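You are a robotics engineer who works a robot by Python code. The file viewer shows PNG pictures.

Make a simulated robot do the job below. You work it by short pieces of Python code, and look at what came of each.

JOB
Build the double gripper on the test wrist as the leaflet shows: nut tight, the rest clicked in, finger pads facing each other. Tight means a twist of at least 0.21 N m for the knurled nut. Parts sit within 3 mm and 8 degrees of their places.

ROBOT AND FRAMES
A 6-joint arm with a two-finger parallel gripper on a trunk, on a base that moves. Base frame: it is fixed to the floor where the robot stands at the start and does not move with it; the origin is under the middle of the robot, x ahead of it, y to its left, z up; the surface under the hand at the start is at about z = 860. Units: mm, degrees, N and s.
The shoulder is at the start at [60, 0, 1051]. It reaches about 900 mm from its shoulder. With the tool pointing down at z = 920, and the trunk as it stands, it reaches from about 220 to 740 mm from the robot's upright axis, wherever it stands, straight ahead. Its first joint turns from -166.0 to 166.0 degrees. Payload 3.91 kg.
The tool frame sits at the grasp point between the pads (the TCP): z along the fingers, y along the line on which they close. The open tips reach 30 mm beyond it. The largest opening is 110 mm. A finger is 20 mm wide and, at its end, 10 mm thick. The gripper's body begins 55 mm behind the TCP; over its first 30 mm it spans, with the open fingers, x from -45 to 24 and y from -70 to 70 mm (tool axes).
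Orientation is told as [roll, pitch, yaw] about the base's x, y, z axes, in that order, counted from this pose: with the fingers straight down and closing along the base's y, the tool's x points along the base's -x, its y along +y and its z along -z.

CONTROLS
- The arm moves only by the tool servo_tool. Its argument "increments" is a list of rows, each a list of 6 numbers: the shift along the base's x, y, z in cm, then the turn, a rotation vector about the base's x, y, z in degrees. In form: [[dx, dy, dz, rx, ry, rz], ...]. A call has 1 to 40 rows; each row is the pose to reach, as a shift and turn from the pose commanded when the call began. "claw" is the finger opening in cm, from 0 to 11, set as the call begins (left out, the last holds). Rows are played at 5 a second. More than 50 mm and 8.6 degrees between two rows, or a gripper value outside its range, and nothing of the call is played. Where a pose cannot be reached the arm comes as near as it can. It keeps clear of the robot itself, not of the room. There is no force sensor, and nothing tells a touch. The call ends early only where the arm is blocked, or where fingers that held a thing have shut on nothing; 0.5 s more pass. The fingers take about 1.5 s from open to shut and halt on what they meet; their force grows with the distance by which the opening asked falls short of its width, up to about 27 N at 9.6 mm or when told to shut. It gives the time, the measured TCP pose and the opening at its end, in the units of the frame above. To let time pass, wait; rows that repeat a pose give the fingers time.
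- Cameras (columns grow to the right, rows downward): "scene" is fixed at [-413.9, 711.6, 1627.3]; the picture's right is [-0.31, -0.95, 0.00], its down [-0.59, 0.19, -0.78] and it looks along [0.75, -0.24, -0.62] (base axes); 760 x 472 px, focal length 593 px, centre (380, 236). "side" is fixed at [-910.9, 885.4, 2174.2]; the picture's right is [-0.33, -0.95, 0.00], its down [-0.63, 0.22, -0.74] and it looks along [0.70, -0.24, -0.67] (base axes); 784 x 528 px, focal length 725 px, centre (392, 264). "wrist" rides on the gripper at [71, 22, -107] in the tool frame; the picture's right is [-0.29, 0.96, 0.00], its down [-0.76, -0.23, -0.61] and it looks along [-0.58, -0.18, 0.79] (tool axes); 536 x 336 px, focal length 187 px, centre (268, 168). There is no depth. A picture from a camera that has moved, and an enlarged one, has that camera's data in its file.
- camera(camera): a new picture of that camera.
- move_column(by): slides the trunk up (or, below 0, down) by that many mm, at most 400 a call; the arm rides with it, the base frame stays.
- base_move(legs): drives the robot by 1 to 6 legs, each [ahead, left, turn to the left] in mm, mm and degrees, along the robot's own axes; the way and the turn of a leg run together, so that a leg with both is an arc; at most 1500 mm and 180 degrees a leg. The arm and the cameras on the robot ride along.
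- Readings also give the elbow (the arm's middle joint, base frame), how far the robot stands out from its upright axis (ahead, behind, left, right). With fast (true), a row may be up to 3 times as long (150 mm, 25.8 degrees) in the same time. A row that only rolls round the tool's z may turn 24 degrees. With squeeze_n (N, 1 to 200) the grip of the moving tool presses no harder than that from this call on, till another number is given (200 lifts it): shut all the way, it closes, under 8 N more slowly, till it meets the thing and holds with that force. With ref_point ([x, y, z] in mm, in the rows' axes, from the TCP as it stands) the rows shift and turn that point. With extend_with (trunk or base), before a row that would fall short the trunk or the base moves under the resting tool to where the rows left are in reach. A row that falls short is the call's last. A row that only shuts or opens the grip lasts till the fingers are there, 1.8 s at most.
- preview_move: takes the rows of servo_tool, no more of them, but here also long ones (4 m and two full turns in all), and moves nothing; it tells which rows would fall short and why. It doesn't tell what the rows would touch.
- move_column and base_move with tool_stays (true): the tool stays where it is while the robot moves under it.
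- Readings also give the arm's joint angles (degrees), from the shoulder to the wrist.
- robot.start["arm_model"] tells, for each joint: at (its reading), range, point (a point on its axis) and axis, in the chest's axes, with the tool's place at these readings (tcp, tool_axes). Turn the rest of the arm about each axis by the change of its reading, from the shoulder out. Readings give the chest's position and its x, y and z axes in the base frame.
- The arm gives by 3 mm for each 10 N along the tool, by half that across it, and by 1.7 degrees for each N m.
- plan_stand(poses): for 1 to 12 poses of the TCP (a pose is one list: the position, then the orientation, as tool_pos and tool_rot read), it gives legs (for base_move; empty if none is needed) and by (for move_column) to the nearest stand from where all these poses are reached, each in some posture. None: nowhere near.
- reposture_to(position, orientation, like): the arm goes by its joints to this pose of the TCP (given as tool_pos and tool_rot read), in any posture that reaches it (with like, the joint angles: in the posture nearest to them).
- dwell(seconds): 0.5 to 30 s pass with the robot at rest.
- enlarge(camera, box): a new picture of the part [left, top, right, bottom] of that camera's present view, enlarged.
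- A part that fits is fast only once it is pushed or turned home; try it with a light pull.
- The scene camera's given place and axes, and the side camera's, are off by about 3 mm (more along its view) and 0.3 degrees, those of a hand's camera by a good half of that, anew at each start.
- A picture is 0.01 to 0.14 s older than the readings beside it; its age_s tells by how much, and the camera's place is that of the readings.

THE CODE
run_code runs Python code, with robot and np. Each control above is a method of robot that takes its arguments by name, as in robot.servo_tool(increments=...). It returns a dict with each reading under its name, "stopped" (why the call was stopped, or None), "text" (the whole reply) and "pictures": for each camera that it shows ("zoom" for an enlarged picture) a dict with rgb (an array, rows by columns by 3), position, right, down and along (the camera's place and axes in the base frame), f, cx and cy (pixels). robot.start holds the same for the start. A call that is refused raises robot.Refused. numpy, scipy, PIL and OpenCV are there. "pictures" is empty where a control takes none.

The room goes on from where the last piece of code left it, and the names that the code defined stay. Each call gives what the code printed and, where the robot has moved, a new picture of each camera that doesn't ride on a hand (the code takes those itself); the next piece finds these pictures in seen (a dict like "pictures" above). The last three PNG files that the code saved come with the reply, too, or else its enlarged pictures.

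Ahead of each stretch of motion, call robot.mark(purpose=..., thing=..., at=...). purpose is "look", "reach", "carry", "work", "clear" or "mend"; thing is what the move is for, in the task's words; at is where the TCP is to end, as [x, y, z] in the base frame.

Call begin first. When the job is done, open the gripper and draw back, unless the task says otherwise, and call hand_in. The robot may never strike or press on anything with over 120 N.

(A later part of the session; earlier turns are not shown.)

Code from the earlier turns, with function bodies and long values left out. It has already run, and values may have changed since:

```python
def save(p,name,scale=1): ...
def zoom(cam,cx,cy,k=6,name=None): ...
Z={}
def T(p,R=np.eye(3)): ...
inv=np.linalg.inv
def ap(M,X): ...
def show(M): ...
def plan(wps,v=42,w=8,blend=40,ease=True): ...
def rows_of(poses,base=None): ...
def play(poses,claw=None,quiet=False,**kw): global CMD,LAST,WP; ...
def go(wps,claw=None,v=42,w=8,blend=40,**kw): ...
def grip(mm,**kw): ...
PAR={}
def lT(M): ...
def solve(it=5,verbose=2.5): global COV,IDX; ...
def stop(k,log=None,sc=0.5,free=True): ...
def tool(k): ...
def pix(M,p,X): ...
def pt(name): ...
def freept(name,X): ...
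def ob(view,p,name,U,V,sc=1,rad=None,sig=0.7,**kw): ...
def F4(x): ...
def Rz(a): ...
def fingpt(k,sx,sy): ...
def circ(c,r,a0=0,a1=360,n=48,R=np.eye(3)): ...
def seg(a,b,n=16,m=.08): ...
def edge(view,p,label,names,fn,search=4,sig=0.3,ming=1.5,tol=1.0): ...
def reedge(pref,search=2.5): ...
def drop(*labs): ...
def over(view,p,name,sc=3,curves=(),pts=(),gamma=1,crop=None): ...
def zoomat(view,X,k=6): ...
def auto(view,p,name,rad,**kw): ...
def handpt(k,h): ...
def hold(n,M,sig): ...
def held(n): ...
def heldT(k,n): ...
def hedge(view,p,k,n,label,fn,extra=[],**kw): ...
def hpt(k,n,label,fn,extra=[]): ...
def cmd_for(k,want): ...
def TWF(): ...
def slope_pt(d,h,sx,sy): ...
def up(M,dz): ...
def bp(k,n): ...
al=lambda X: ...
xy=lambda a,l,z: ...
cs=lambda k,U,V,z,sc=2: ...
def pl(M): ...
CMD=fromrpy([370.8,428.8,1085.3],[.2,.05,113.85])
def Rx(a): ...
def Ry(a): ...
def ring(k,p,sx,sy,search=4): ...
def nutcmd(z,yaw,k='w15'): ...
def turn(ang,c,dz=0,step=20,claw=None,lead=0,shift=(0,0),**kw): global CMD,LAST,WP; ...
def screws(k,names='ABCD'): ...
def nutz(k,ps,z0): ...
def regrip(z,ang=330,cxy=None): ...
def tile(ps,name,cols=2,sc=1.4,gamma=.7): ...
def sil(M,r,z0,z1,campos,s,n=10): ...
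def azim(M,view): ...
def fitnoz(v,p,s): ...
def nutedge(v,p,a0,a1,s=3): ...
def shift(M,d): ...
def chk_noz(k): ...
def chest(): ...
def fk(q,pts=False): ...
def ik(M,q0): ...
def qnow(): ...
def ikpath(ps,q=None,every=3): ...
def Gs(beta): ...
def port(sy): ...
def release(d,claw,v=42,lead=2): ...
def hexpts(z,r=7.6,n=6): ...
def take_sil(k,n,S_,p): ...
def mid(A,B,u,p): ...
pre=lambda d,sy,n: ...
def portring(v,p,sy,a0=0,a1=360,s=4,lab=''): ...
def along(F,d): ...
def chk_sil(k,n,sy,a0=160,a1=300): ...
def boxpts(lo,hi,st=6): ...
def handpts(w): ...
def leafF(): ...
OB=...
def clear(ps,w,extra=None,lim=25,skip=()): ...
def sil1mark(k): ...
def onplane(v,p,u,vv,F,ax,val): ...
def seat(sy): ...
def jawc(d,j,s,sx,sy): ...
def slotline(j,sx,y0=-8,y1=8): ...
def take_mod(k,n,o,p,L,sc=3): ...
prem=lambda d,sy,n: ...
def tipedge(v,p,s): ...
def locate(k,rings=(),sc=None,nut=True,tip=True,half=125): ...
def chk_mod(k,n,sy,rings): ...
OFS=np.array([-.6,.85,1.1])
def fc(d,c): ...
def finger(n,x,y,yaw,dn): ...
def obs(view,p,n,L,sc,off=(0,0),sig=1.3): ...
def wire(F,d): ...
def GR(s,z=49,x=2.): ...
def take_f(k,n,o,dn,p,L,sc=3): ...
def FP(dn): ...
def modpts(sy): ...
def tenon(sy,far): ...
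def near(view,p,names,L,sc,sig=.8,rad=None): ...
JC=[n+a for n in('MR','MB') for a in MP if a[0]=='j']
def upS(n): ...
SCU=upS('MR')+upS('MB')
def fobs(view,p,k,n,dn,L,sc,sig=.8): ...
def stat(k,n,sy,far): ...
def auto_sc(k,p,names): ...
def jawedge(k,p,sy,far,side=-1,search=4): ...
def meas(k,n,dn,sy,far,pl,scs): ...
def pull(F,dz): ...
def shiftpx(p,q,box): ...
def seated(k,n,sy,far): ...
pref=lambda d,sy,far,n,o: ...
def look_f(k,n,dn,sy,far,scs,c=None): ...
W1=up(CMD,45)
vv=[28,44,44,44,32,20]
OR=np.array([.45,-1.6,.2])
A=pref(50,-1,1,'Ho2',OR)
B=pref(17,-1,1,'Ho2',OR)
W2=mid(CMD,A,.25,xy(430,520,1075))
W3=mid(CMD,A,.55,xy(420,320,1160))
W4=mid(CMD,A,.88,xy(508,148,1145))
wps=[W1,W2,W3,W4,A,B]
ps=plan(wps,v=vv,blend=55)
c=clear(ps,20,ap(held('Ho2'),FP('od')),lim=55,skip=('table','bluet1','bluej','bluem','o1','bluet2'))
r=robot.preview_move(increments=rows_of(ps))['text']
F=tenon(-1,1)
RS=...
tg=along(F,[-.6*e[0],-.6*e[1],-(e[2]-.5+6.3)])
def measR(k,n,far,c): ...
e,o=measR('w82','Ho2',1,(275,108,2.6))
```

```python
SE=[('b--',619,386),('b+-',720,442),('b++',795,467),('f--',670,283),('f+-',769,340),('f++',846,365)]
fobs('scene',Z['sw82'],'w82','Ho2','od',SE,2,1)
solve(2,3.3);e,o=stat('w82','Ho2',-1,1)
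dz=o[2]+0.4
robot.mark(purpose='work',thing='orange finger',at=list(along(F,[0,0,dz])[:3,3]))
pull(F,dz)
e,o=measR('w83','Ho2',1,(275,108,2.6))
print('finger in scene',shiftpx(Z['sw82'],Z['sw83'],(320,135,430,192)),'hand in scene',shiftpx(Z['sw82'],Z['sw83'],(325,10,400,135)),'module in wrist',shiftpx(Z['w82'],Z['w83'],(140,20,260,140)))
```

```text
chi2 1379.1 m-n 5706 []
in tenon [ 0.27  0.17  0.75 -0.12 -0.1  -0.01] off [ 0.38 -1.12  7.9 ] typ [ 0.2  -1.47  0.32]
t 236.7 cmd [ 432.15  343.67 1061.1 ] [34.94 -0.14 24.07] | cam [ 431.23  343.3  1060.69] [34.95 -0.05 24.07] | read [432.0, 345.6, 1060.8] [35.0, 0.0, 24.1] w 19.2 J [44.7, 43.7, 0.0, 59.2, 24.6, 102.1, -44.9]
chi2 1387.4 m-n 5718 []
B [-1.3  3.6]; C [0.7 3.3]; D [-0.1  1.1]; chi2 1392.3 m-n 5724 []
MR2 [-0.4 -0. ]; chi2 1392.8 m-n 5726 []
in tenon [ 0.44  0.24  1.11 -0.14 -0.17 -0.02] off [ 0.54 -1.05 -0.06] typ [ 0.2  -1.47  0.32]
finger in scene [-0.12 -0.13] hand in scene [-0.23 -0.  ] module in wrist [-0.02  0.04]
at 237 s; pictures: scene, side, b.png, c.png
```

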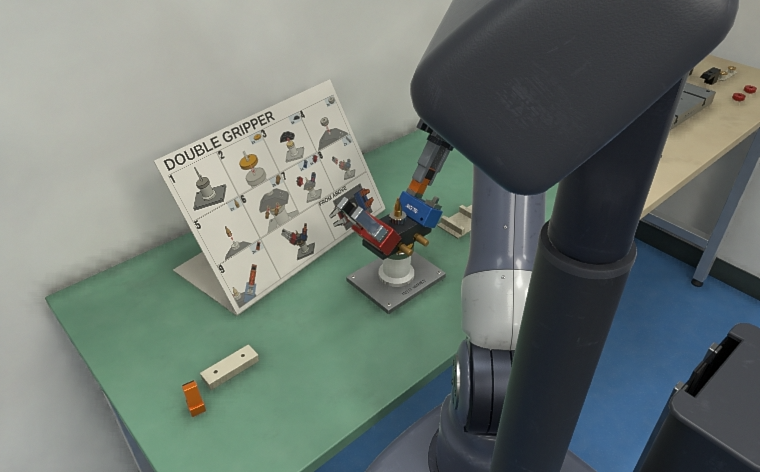

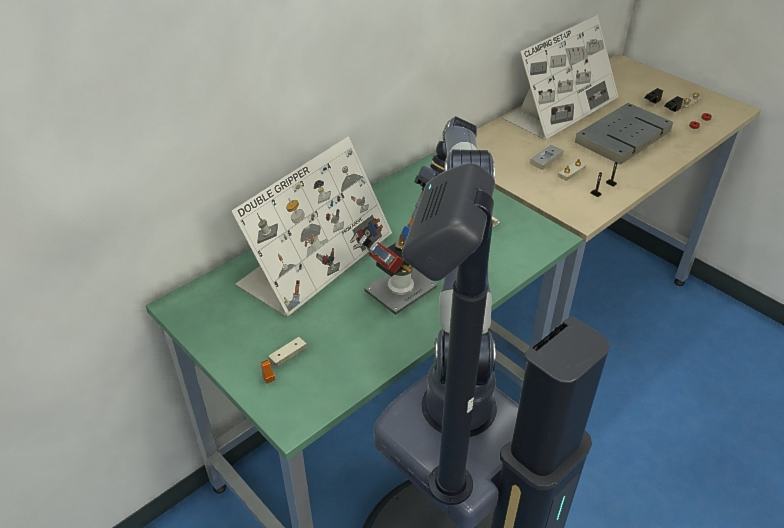

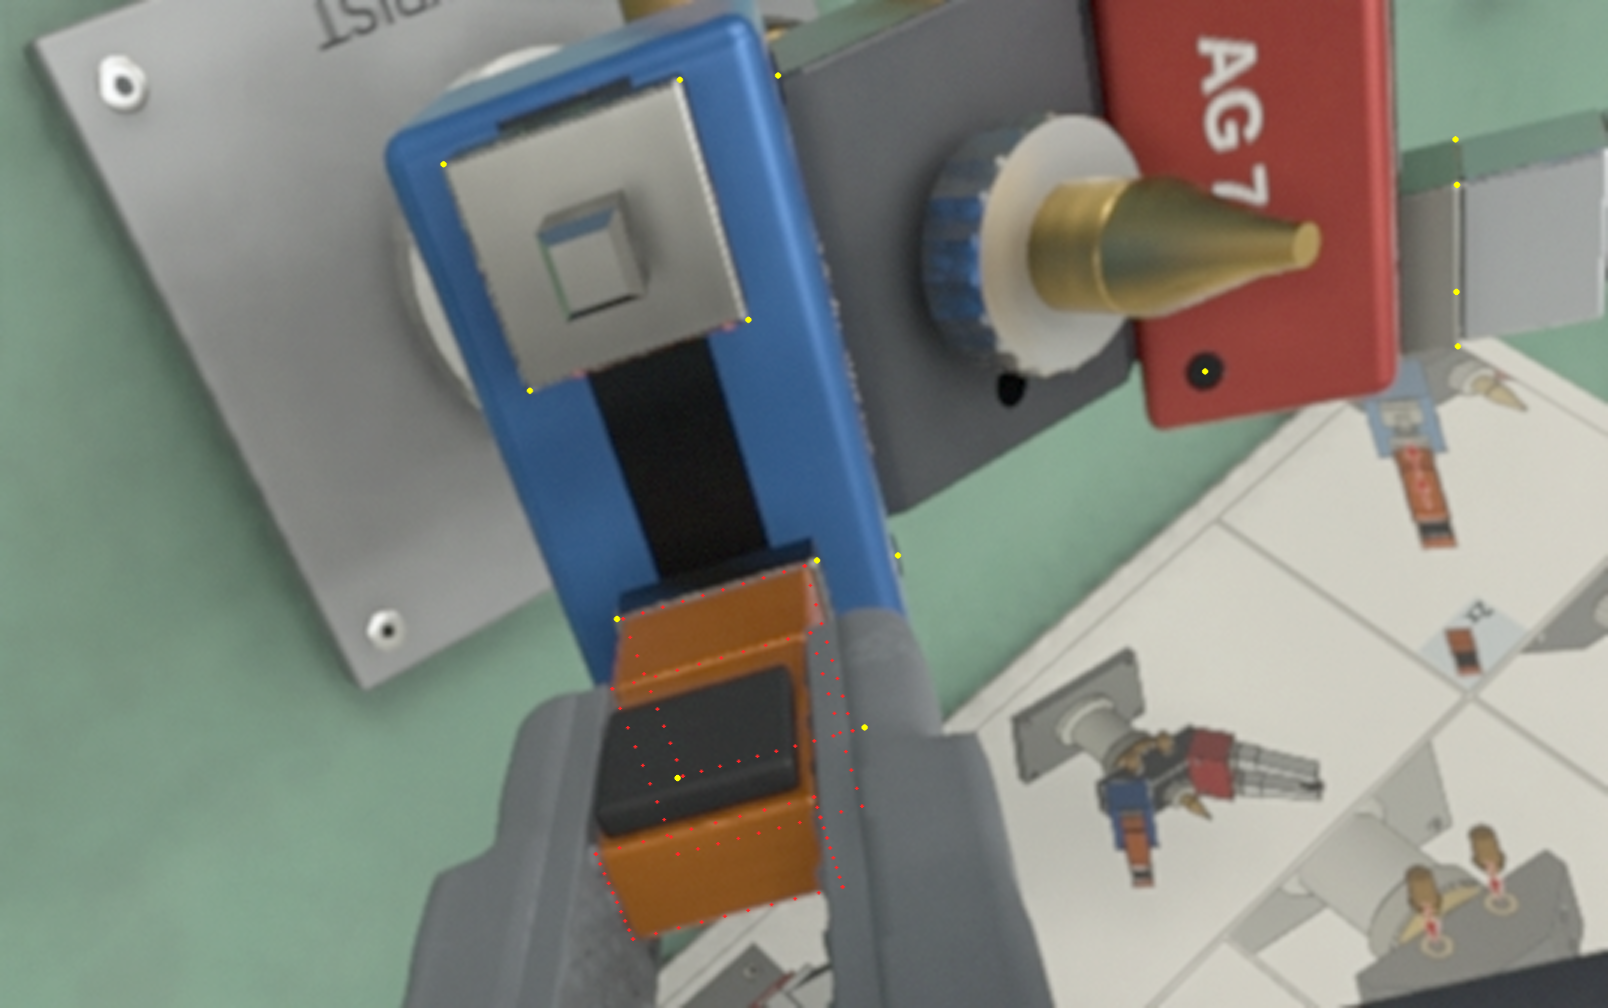

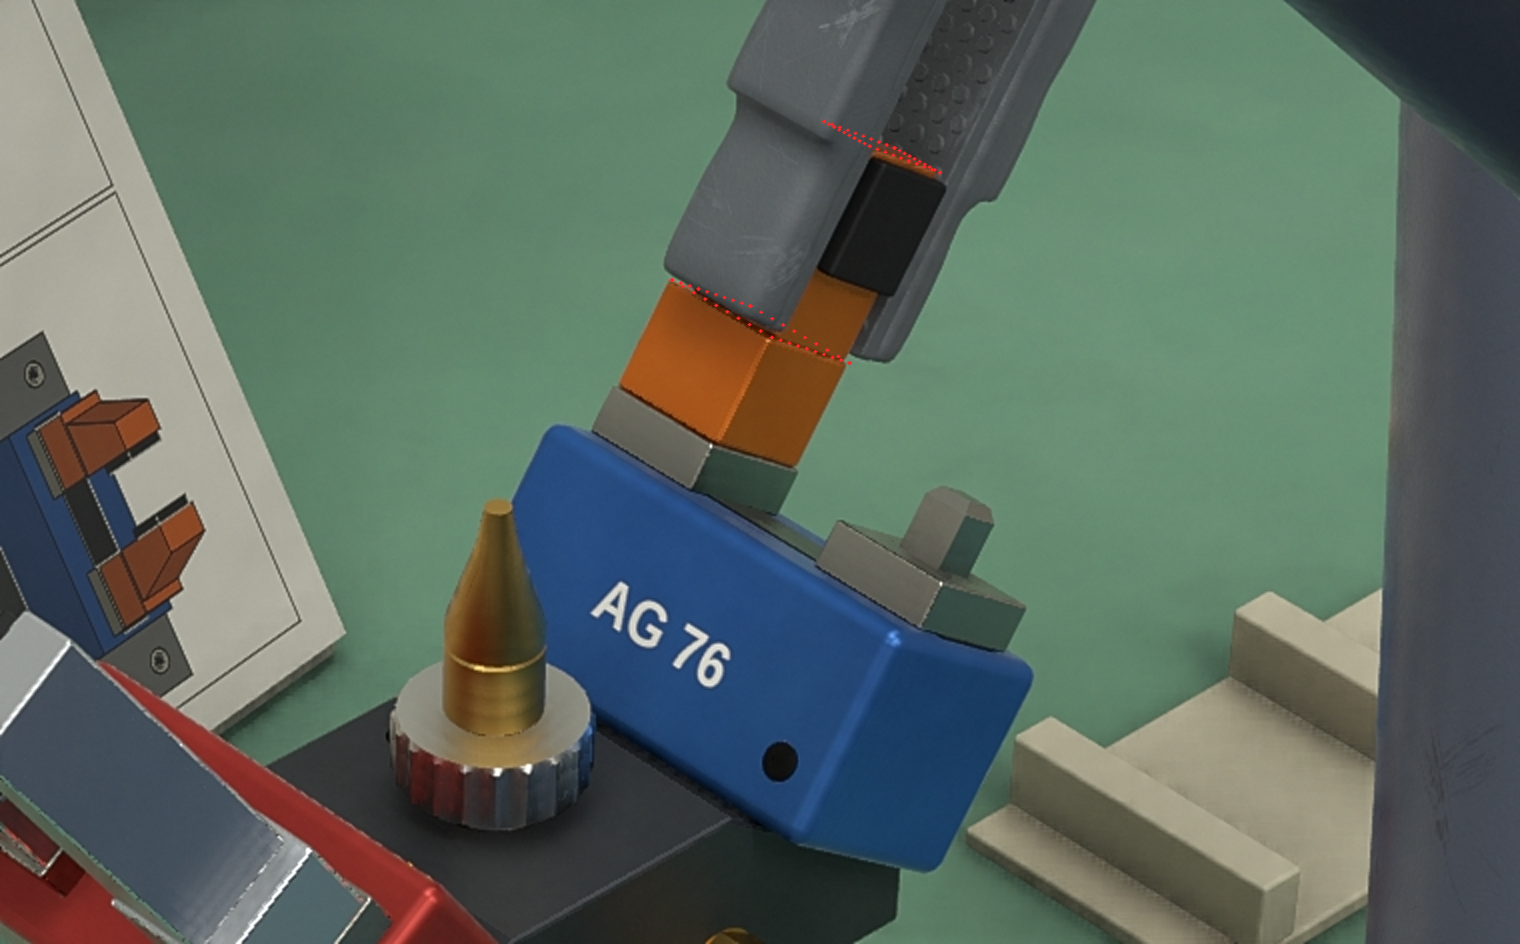

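```python
seated('w82','Ho2',-1,1)
d=-CMD[:3,2]*50
robot.mark(purpose='clear',thing='orange finger',at=list(CMD[:3,3]+d))
release(d,40)
stop('w84',sc=4);solve(2,9);screws('w84','BCD');solve(2,9)
OB['fb1']=(tenon(-1,1),[-10.6,-10.6,0],[13.5,10.6,50])
stat('w84','Ho2',-1,1)
Z['sw84']=zoom('scene',420,195,6);over('scene',Z['sw84'],'c.png',2,curves=wire(tenon(-1,1)@T([0,0,.5]),PAR['od'])[8:])
print(shiftpx(Z['sw82'],Z['sw84'],(305,175,430,215)))
Fg=F4(PAR['O1']);G=shift(Fg@GR(-1,49.3),-OFS);P1=up(G,60)
c=al(CMD[:3,3]);print(c,al(G[:3,3]))
W1=mid(CMD,G,.12,xy(500,135,1135))
W2=mid(CMD,G,.45,xy(432,320,1150))
W3=mid(CMD,G,.8,xy(468,560,1060))
wps=[W1,W2,W3,P1,G];vv=[36,44,44,42,20]
ps=plan(wps,v=vv,blend=45)
clear(ps,40,lim=55);ikpath(ps,every=2);print(robot.preview_move(increments=rows_of(ps))['text'])
```

```text
t 239.2 cmd [ 443.73  317.48 1102.09] [34.94 -0.14 24.07] | cam [ 442.2   317.61 1102.18] [35.13  0.06 24.09] | read [442.5, 318.7, 1104.6] [35.0, 0.0, 24.1] w 40.3 J [46.8, 45.3, 0.0, 49.3, 24.8, 110.6, -43.2]
chi2 1407.0 m-n 5744 []
B [ 3.5 -0. ]; C [3.5 0.3]; D [3.1 0.3]; chi2 1410.2 m-n 5750 []
in tenon [ 0.99  0.04 51.51 -0.1  -0.13 -0.01] off [ 1.11 -1.23  0.38] typ [ 0.2  -1.47  0.32]
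[ 0.03 -0.03]
[ 534.5   109.55 1102.09] [503.62 660.08 908.13]
clearance {'table': (19.2, 19), 'o1': (9.2, 17), 'fr0': (34.8, 7), 'holder': (3.2, 19), 'fb1': (22.2, 0)} rows 20
0 [ 525.  116. 1111.] [ 47.  43.  52.  24. 109. -43.] 0.0 wrist [ 525.    2. 1281.]
2 [ 489.  166. 1137.] [ 45.  30.  66.  21. 104. -41.] 0.0 wrist [ 487.   66. 1317.]
4 [ 459.  247. 1144.] [ 38.  16.  83.  19.  96. -35.] 0.0 wrist [ 456.  164. 1332.]
6 [ 437.  330. 1143.] [ 26.   4.  94.  17.  89. -23.] 0.0 wrist [ 434.  264. 1338.]
8 [ 446.  412. 1116.] [  9.   2. 101.  15.  79.  -6.] 0.0 wrist [ 443.  360. 1314.]
10 [ 458.  492. 1085.] [ -8.   6. 102.  11.  71.  13.] 0.0 wrist [ 455.  455. 1287.]
12 [ 472.  569. 1049.] [-23.  14.  99.   6.  64.  29.] 0.0 wrist [ 470.  547. 1253.]
14 [493. 630. 996.] [-31.  26.  93.   2.  59.  41.] 0.0 wrist [ 492.  622. 1201.]
16 [503. 659. 948.] [-35.  34.  90.  -0.  55.  46.] 0.0 wrist [ 503.  659. 1153.]
18 [504. 660. 915.] [-35.  38.  91.  -0.  50.  46.] 0.0 wrist [ 504.  660. 1120.]
19 [504. 660. 908.] [-35.  39.  92.  -0.  50.  46.] 0.0 wrist [ 504.  660. 1113.]
max joint step 9.2
every row is in reach
at 239 s; pictures: scene, side, c.png
```

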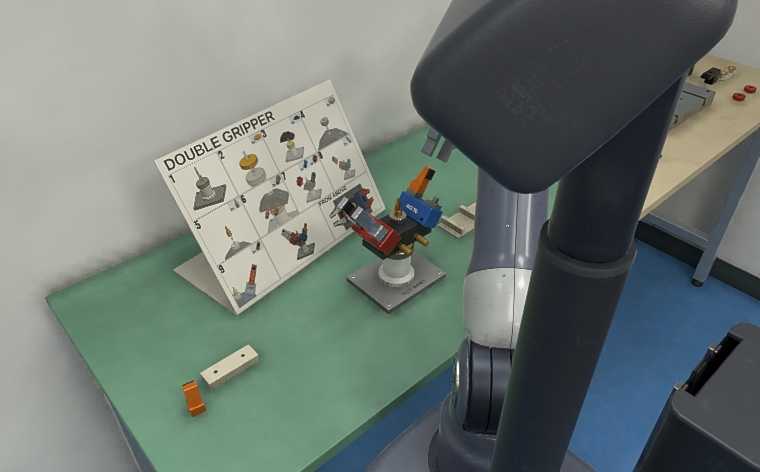

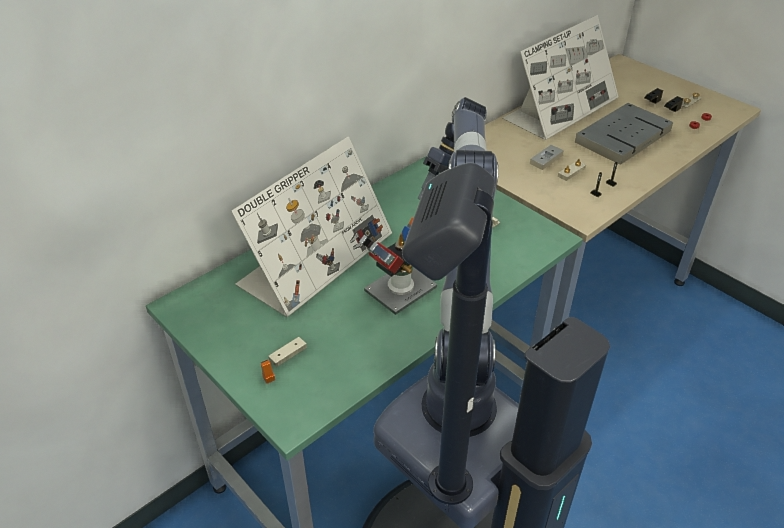

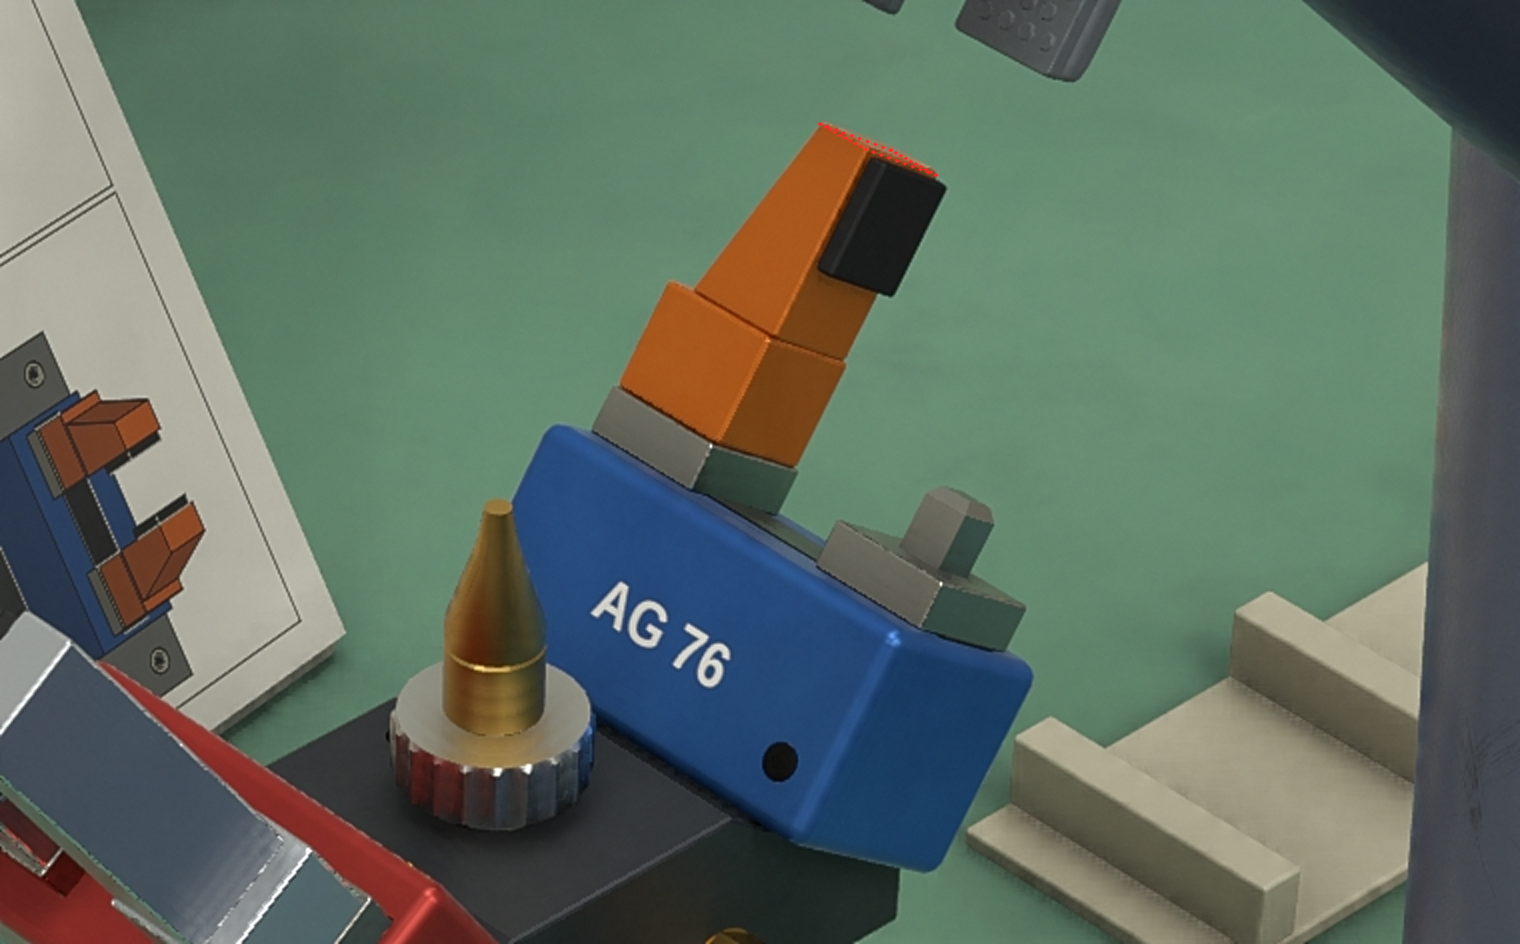

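```python
robot.mark(purpose='reach',thing='orange finger',at=list(G[:3,3]))
play(ps)
stop('w85',sc=1.5);solve(2,9)
Z['w85']=zoom('wrist',268,150,4)
over('w85',Z['w85'],'a.png',3,curves=wire(Fg,PAR['od']),gamma=.7)
print(lT(inv(Fg@GR(-1))@tool('w85')))
```

```text
t 244.2 cmd [191.6  807.86 908.13] [ 0.    0.   13.36] | cam [190.13 809.49 909.05] [ 0.15  0.16 13.51] | read [190.1, 809.7, 909.6] [0.1, 0.2, 13.4] w 40.3 J [-34.9, 38.5, 0.0, 91.7, 0.3, 49.7, 45.3]
chi2 1411.8 m-n 5762 []
[ 0.48  0.98 -0.53 -0.09  0.17 -0.09]
at 244 s; pictures: scene, side, a.png
```

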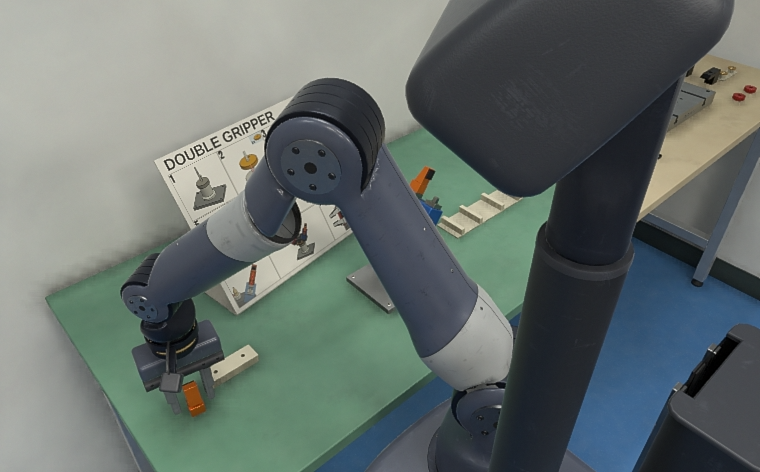

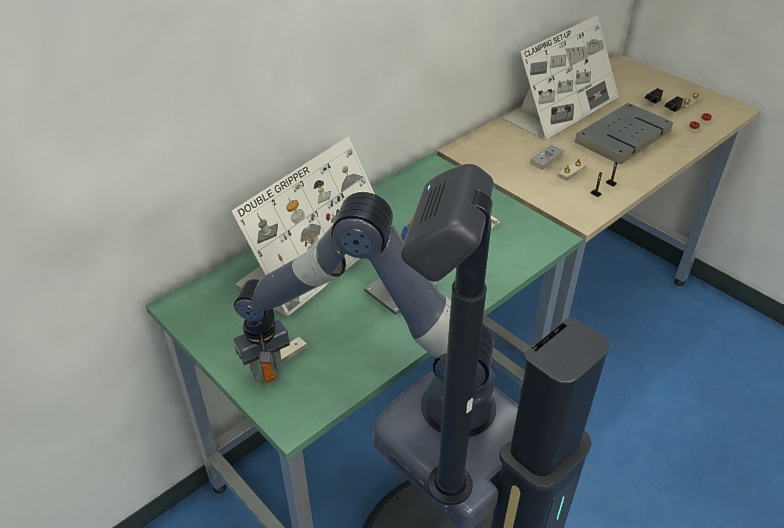

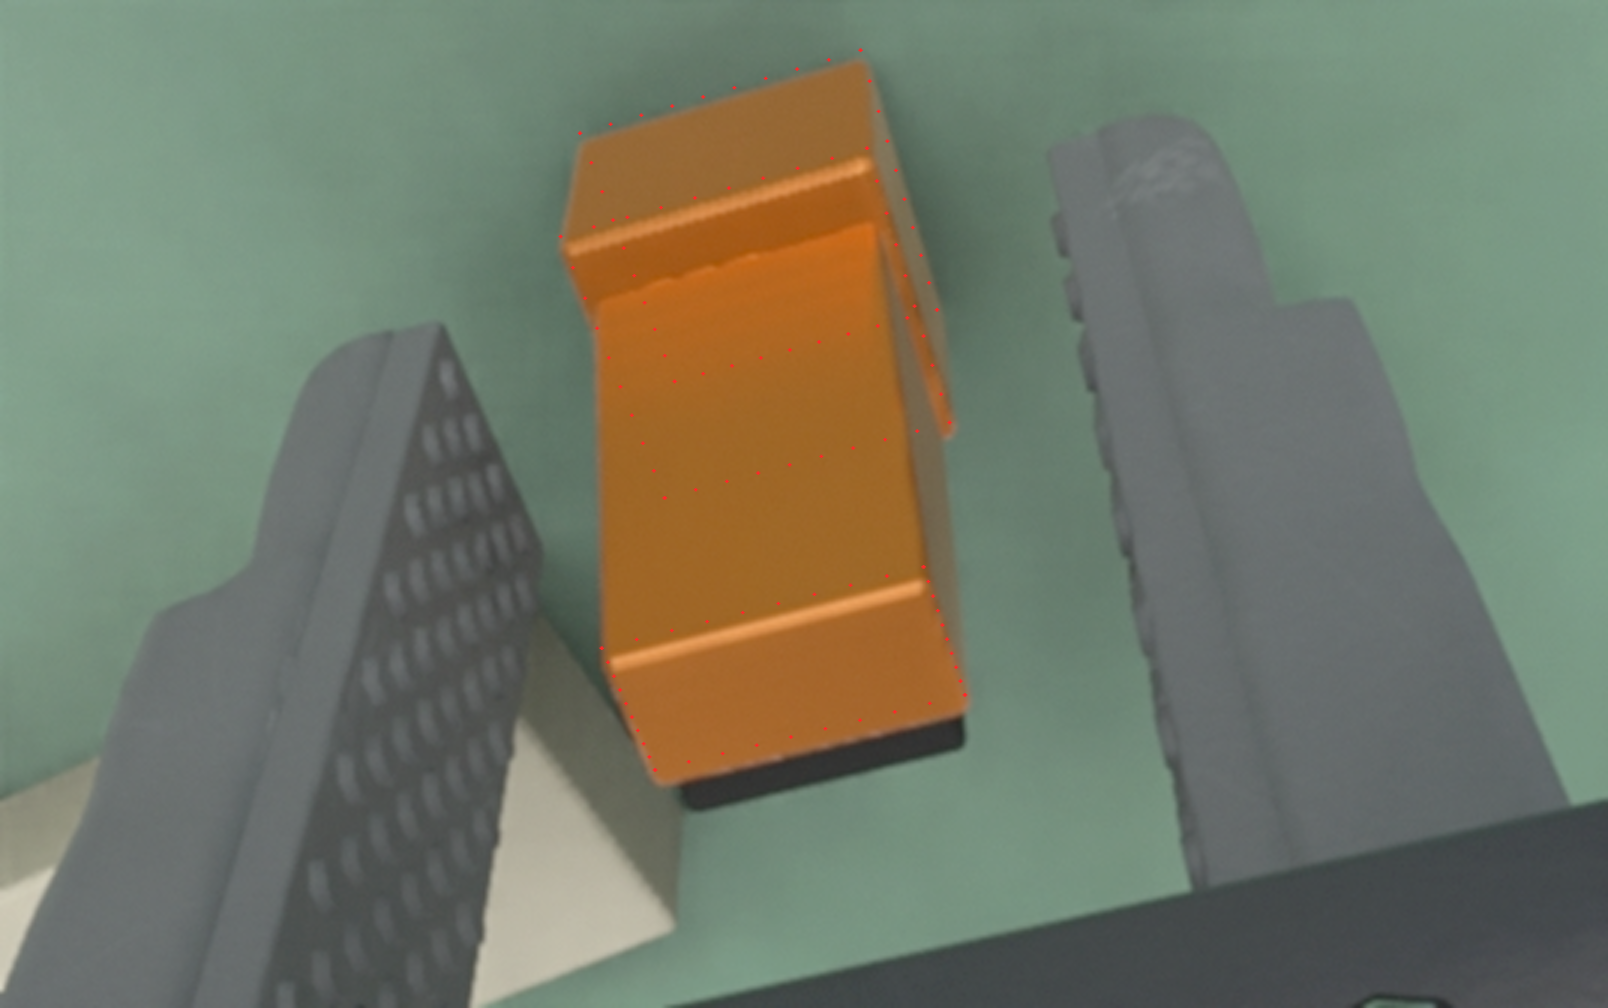

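```python
obs('w85',Z['w85'],'O1',[('t--',604,661),('t-+',928,580),('t++',970,709),('t+-',658,787),('f--',561,246),('f-+',871,158),('f++',957,434),('b--',580,142),('b-+',864,59)],3,sig=1)
solve(2,3.3)
e=lT(inv(F4(PAR['O1'])@GR(-1))@tool('w85'));print(e)
grip(0);stop('w86',sc=1.5);solve(2,9)
Z['w86']=zoom('wrist',268,150,4)
over('w86',Z['w86'],'a.png',3,curves=wire(F4(PAR['O1']),PAR['od']),gamma=.7)
Z['sw86']=zoom('scene',200,390,6);save(Z['sw86'],'c.png',2)
```

```text
chi2 1420.5 m-n 5780 []
[ 0.9   0.89  0.25 -0.09  0.18 -0.03]
t 245.0 cmd [191.6  807.86 908.13] [ 0.    0.   13.36] | cam [189.69 809.94 908.35] [ 0.18  0.23 13.45] | read [189.7, 809.4, 909.6] [0.1, 0.2, 13.4] w 19.3 J [-34.8, 38.5, 0.0, 91.6, 0.3, 49.9, 45.2]
chi2 1423.4 m-n 5792 []
at 245 s; pictures: scene, side, a.png, c.png
```

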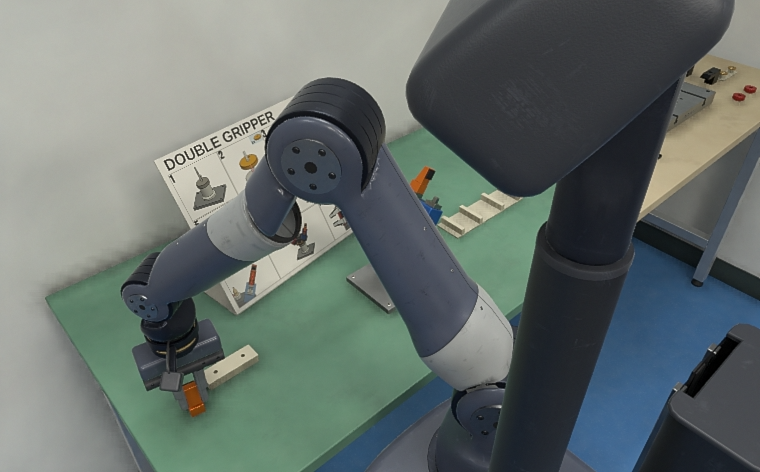

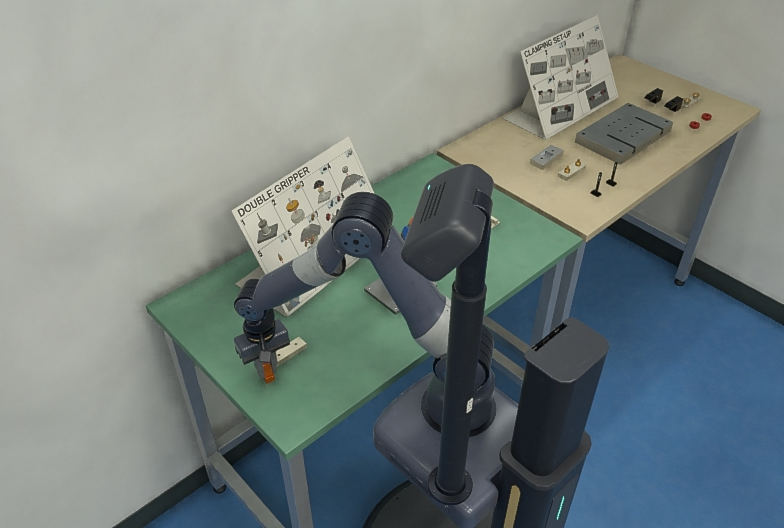

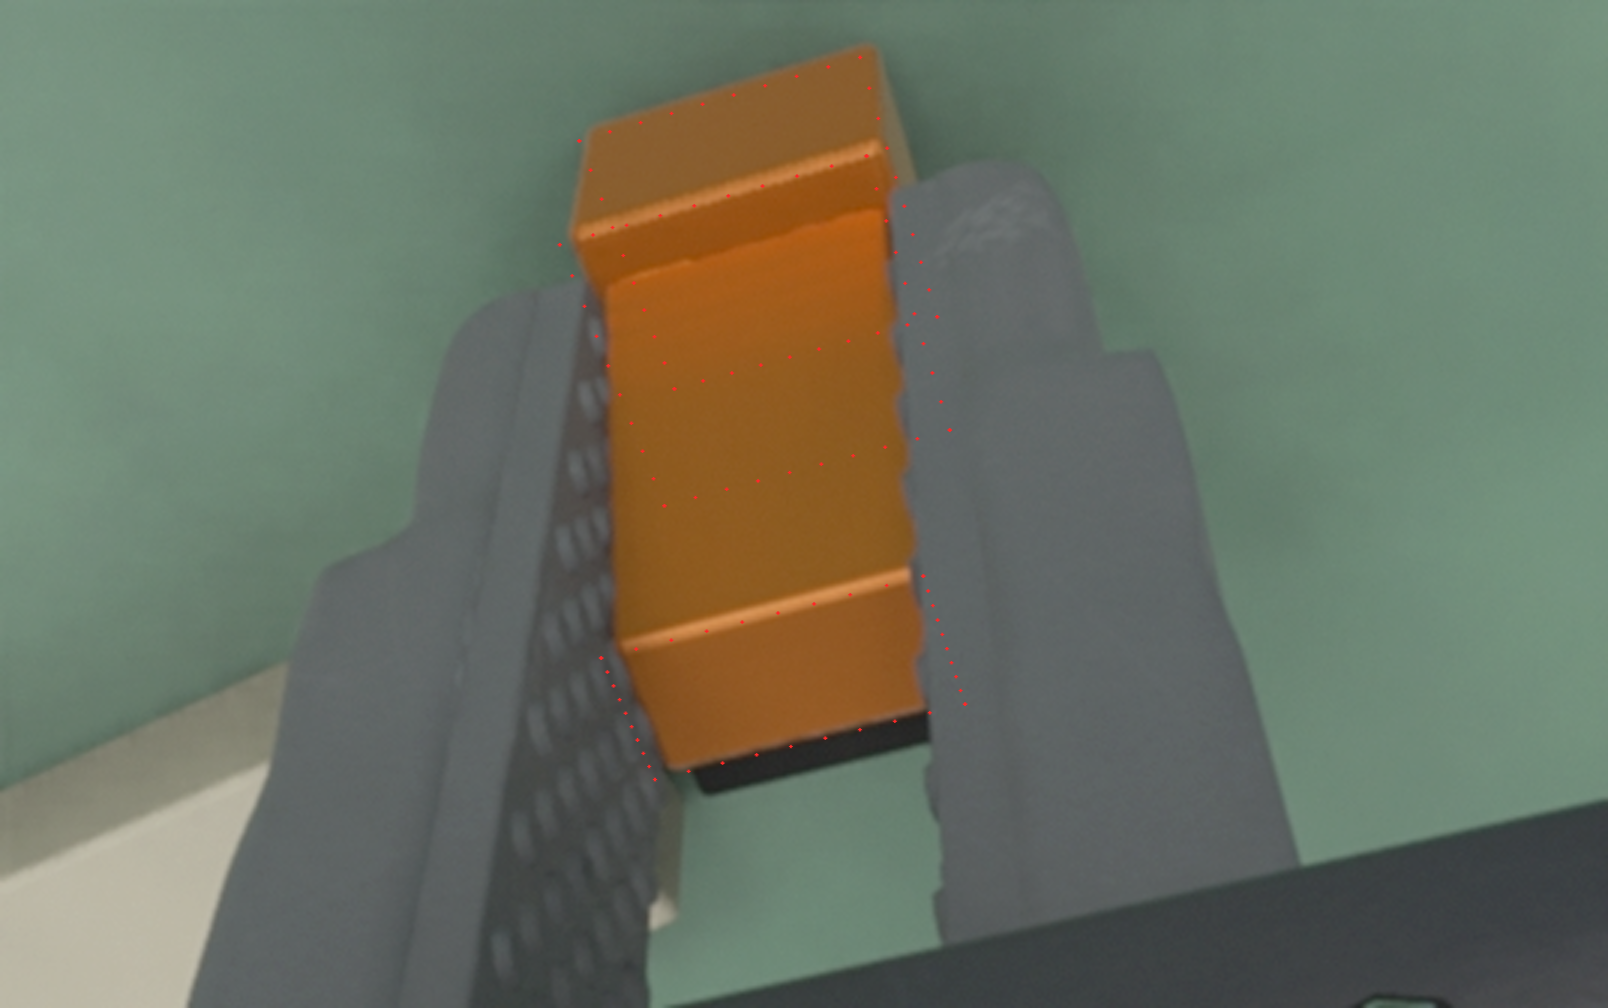

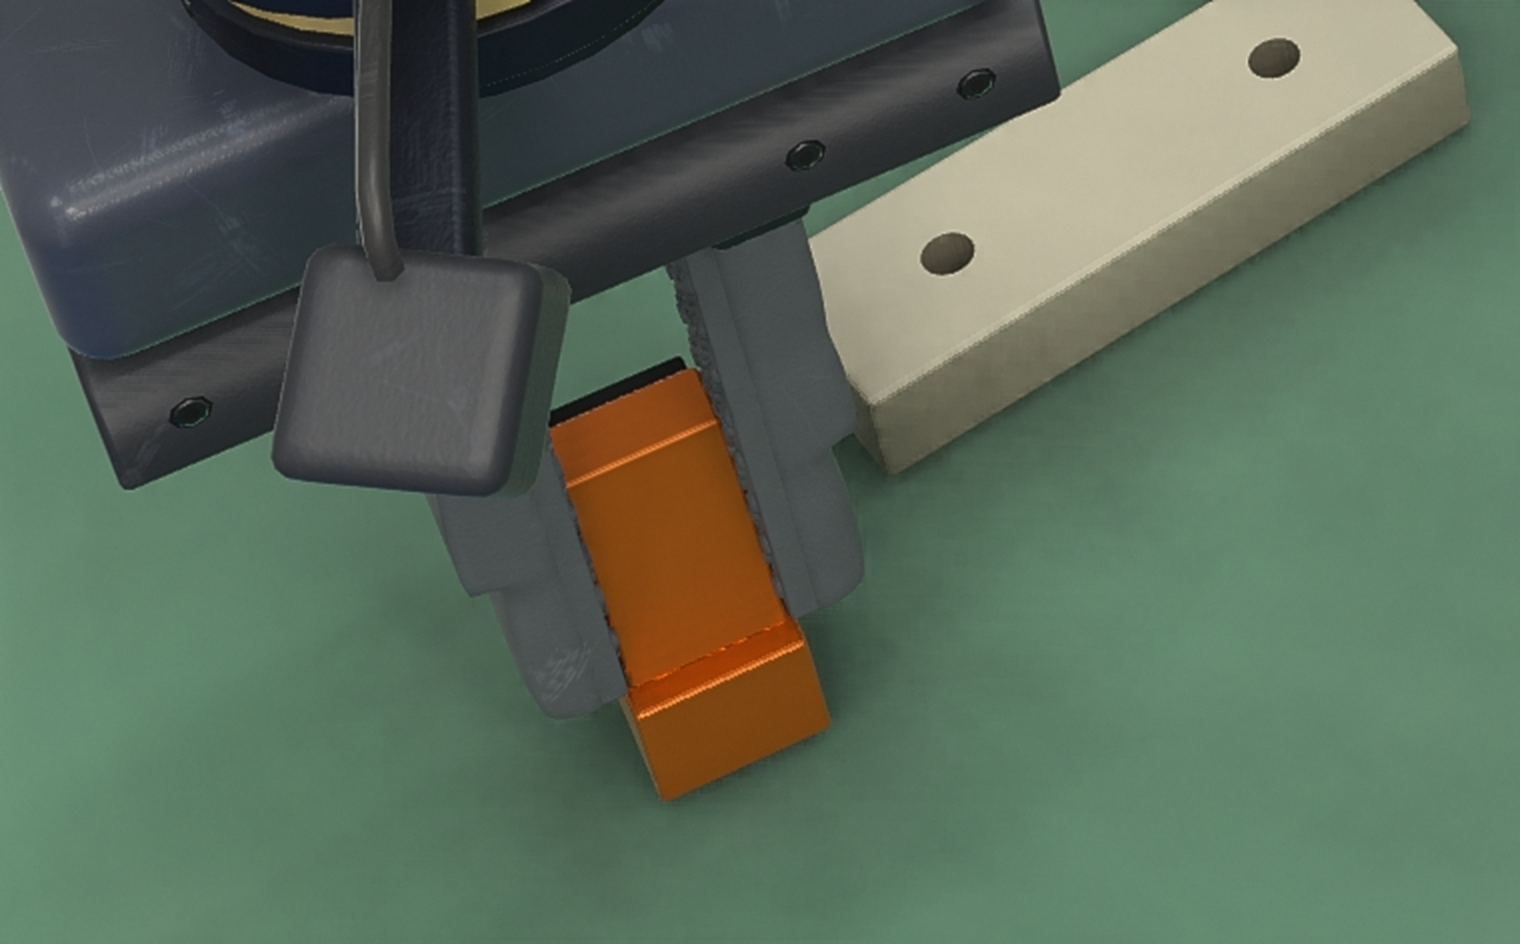

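```python
take_f('w86','Ho1','O1','od',Z['w86'],[('t--',616,644),('t+-',670,771),('f--',570,232),('f-+',882,142),('b--',589,128),('b-+',875,43)])
fobs('scene',Z['sw86'],'w86','Ho1','od',[('f-+',637,715),('f--',805,640),('b-+',665,802),('b--',831,725),('t+-',697,368),('t--',716,419)],2,1)
solve(2,3.3);print(show(inv(held('Ho1'))))
OB.pop('o1',None)
F=tenon(-1,0);OR=np.array([-.25,1.25,.9])
A=pref(52,-1,0,'Ho1',OR);B=pref(17,-1,0,'Ho1',OR)
W1=up(CMD,45)
W2=mid(CMD,A,.25,xy(455,540,1075))
W3=mid(CMD,A,.55,xy(420,330,1155))
W4=mid(CMD,A,.9,xy(468,150,1142))
wps=[W1,W2,W3,W4,A,B];vv=[28,44,44,44,32,20]
ps=plan(wps,v=vv,blend=55)
c=clear(ps,20,ap(held('Ho1'),FP('od')),lim=55,skip=('table','bluet1','bluej','bluem','holder','bluet2'));ikpath(ps);r=robot.preview_move(increments=rows_of(ps))['text'];print(r)
print([al(p_[:3,3]).round() for p_ in ps[:5]])
if c>17 and 'every row' in r:
    robot.mark(purpose='carry',thing='orange finger',at=list(pref(0,-1,0,'Ho1',OR)[:3,3]))
    play(ps)
    RS=['MR1','MR2']
    e,o=measR('w87','Ho1',0,(280,130,2.6))
```

```text
chi2 1428.3 m-n 5813 [('w6:G1b--', array([-3.2,  0. ])), ('w80 cam', array([-1.5,  0.9, -3. , -0.3, -0.7,  0.5])), ('w84 read', array([ 0.6, -2.6,  1.2,  0.2,  0.1,  0.4]))]
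tool in finger [ 1.83 -0.03 49.05] [ 0.07  0.16 -0.01]
chi2 1440.0 m-n 5825 []
[ 1.79 -0.05 49.04] [ 0.15  0.11 -0.02]
clearance {'fr0': (42.8, 12), 'fb1': (20.9, 20)} rows 21
0 [504. 660. 919.] [-34.  37.  91.  -0.  51.  45.] 0.0 wrist [ 504.  660. 1124.]
3 [486. 617. 997.] [-30.  24.  96.   3.  58.  38.] 0.0 wrist [ 485.  606. 1202.]
6 [ 454.  526. 1077.] [-15.   7. 102.  10.  68.  20.] 0.0 wrist [ 452.  492. 1279.]
9 [ 433.  411. 1124.] [ 10.  -0. 101.  15.  81.  -7.] 0.0 wrist [ 431.  357. 1322.]
12 [ 431.  290. 1152.] [ 35.   8.  90.  19.  95. -31.] 0.0 wrist [ 429.  213. 1342.]
15 [ 464.  169. 1141.] [ 47.  27.  69.  21. 105. -44.] 0.0 wrist [ 463.   64. 1317.]
18 [ 491.  119. 1089.] [ 50.  40.  60.  23. 106. -48.] 0.0 wrist [ 491.    1. 1257.]
20 [ 491.  129. 1074.] [ 49.  40.  64.  23. 103. -49.] 0.0 wrist [ 491.   12. 1241.]
max joint step 9.0
every row is in reach
[array([504., 660., 919.]), array([503., 659., 940.]), array([497., 644., 967.]), array([486., 617., 997.]), array([ 475.,  589., 1026.])]
t 250.4 cmd [ 395.6   317.86 1073.65] [35.06  0.12 24.05] | cam [ 396.39  318.73 1074.97] [35.05  0.27 24.2 ] | read [396.4, 318.0, 1074.7] [35.0, 0.3, 24.0] w 19.3 J [48.6, 39.5, 0.0, 64.0, 22.7, 103.3, -48.6]
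chi2 1442.8 m-n 5837 []
B [0.1 1.5]; C [-0.3  1.7]; D [-0.3  1.6]; chi2 1444.2 m-n 5843 []
MR1 [-0.   0.2]; MR2 [0.4 1. ]; chi2 1448.8 m-n 5847 []
in tenon [ 0.91 -0.46 16.67 -0.08  0.17 -0.04] off [0.66 0.78 0.58] typ [-0.2   1.47  0.32]
at 250 s; pictures: scene, side, b.png, c.png
```

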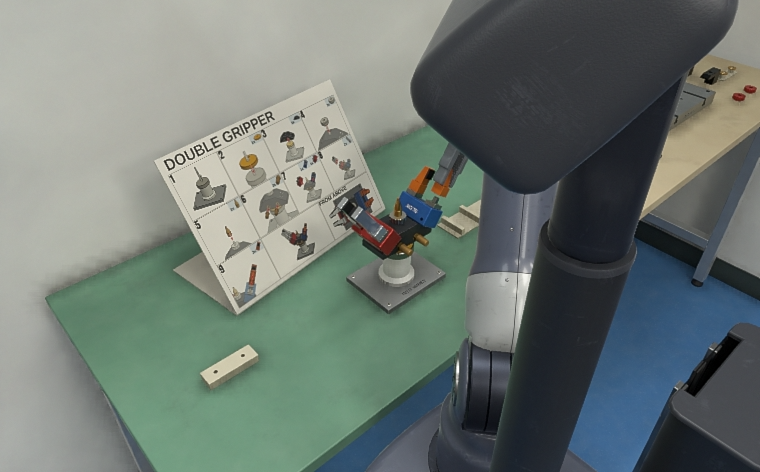

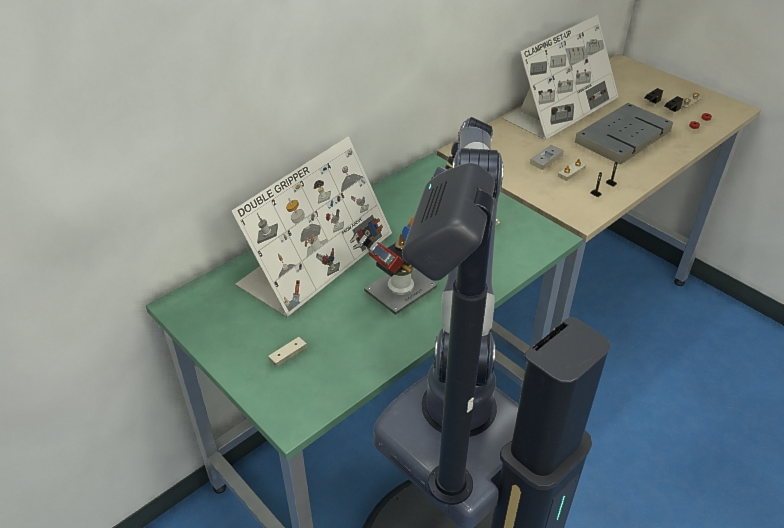

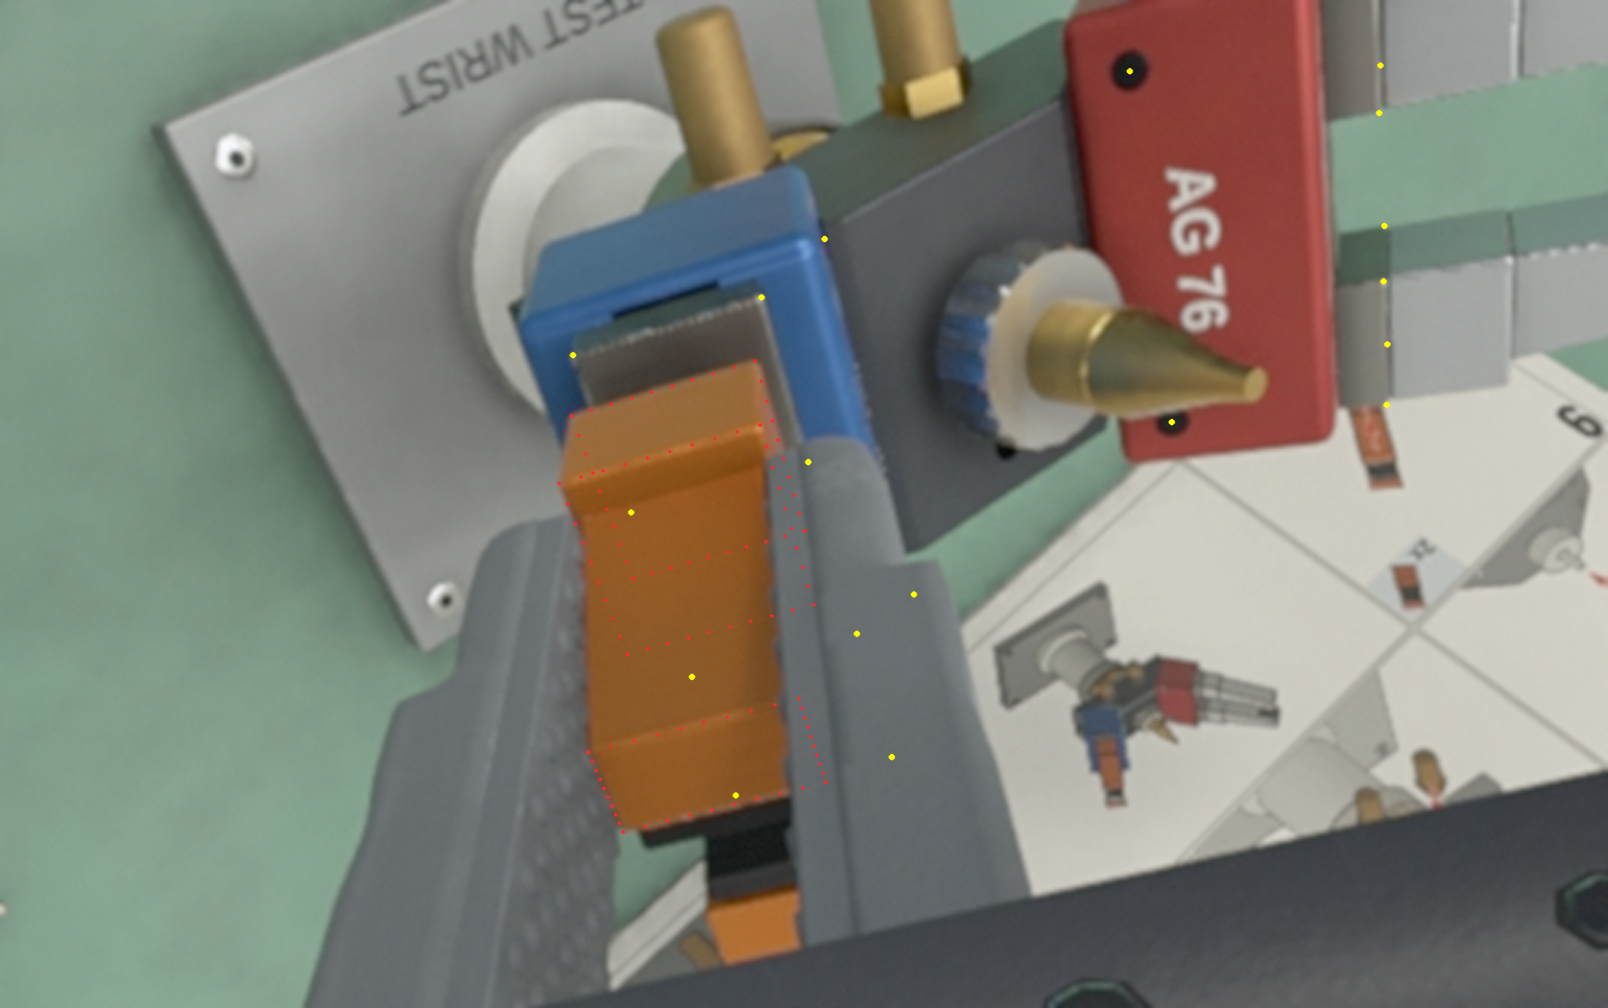

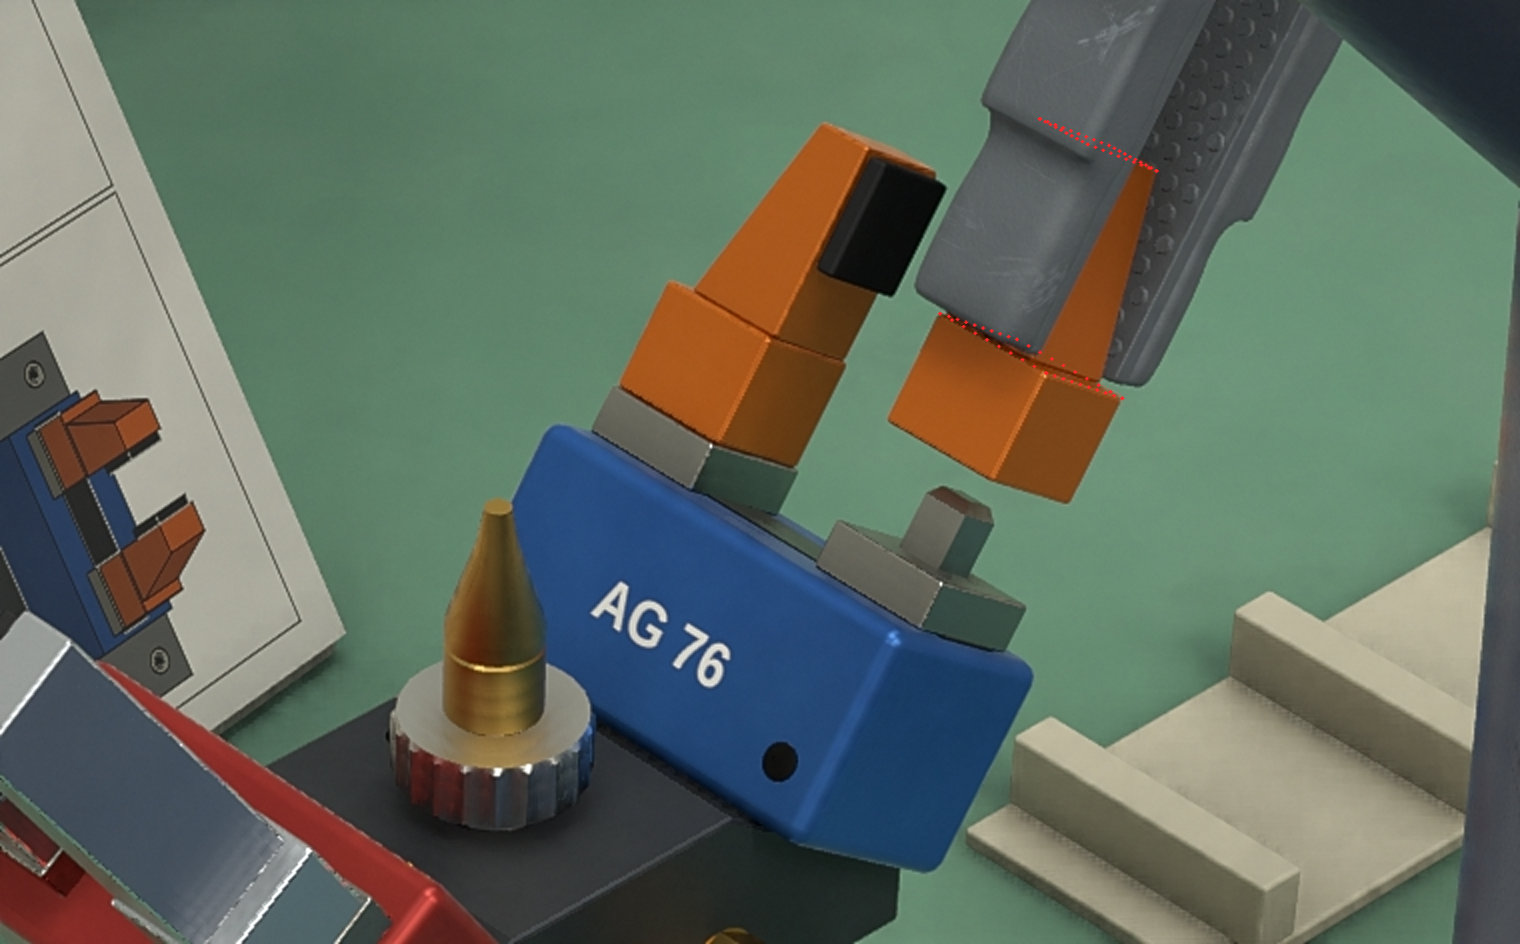

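```python
drop(['w87:MR2']);RS=['MR1']
fobs('scene',Z['sw87'],'w87','Ho1','od',[('b++',888,421),('b-+',993,481),('b--',1070,504),('f++',939,315),('f-+',1043,373),('f--',1121,400)],2,1)
solve(2,3.3);e,o=stat('w87','Ho1',-1,0)
F=tenon(-1,0)
go([along(F,[-.3*e[0],-.3*e[1],-10.3])],v=4)
e,o=measR('w88','Ho1',0,(280,130,2.6))
```

```text
Traceback (most recent call last):
  File "code116", line 1, in <module>
    drop(['w87:MR2']);RS=['MR1']
    ~~~~^^^^^^^^^^^^^
  File "code13", line 33, in drop
    for l in labs: FAC[:]=[f for f in FAC if f[0]!=l];EDG.pop(l,None)
                                                      ~~~~~~~^^^^^^^^
TypeError: unhashable type: 'list'
at 250 s; pictures: none, as the robot has not moved
```

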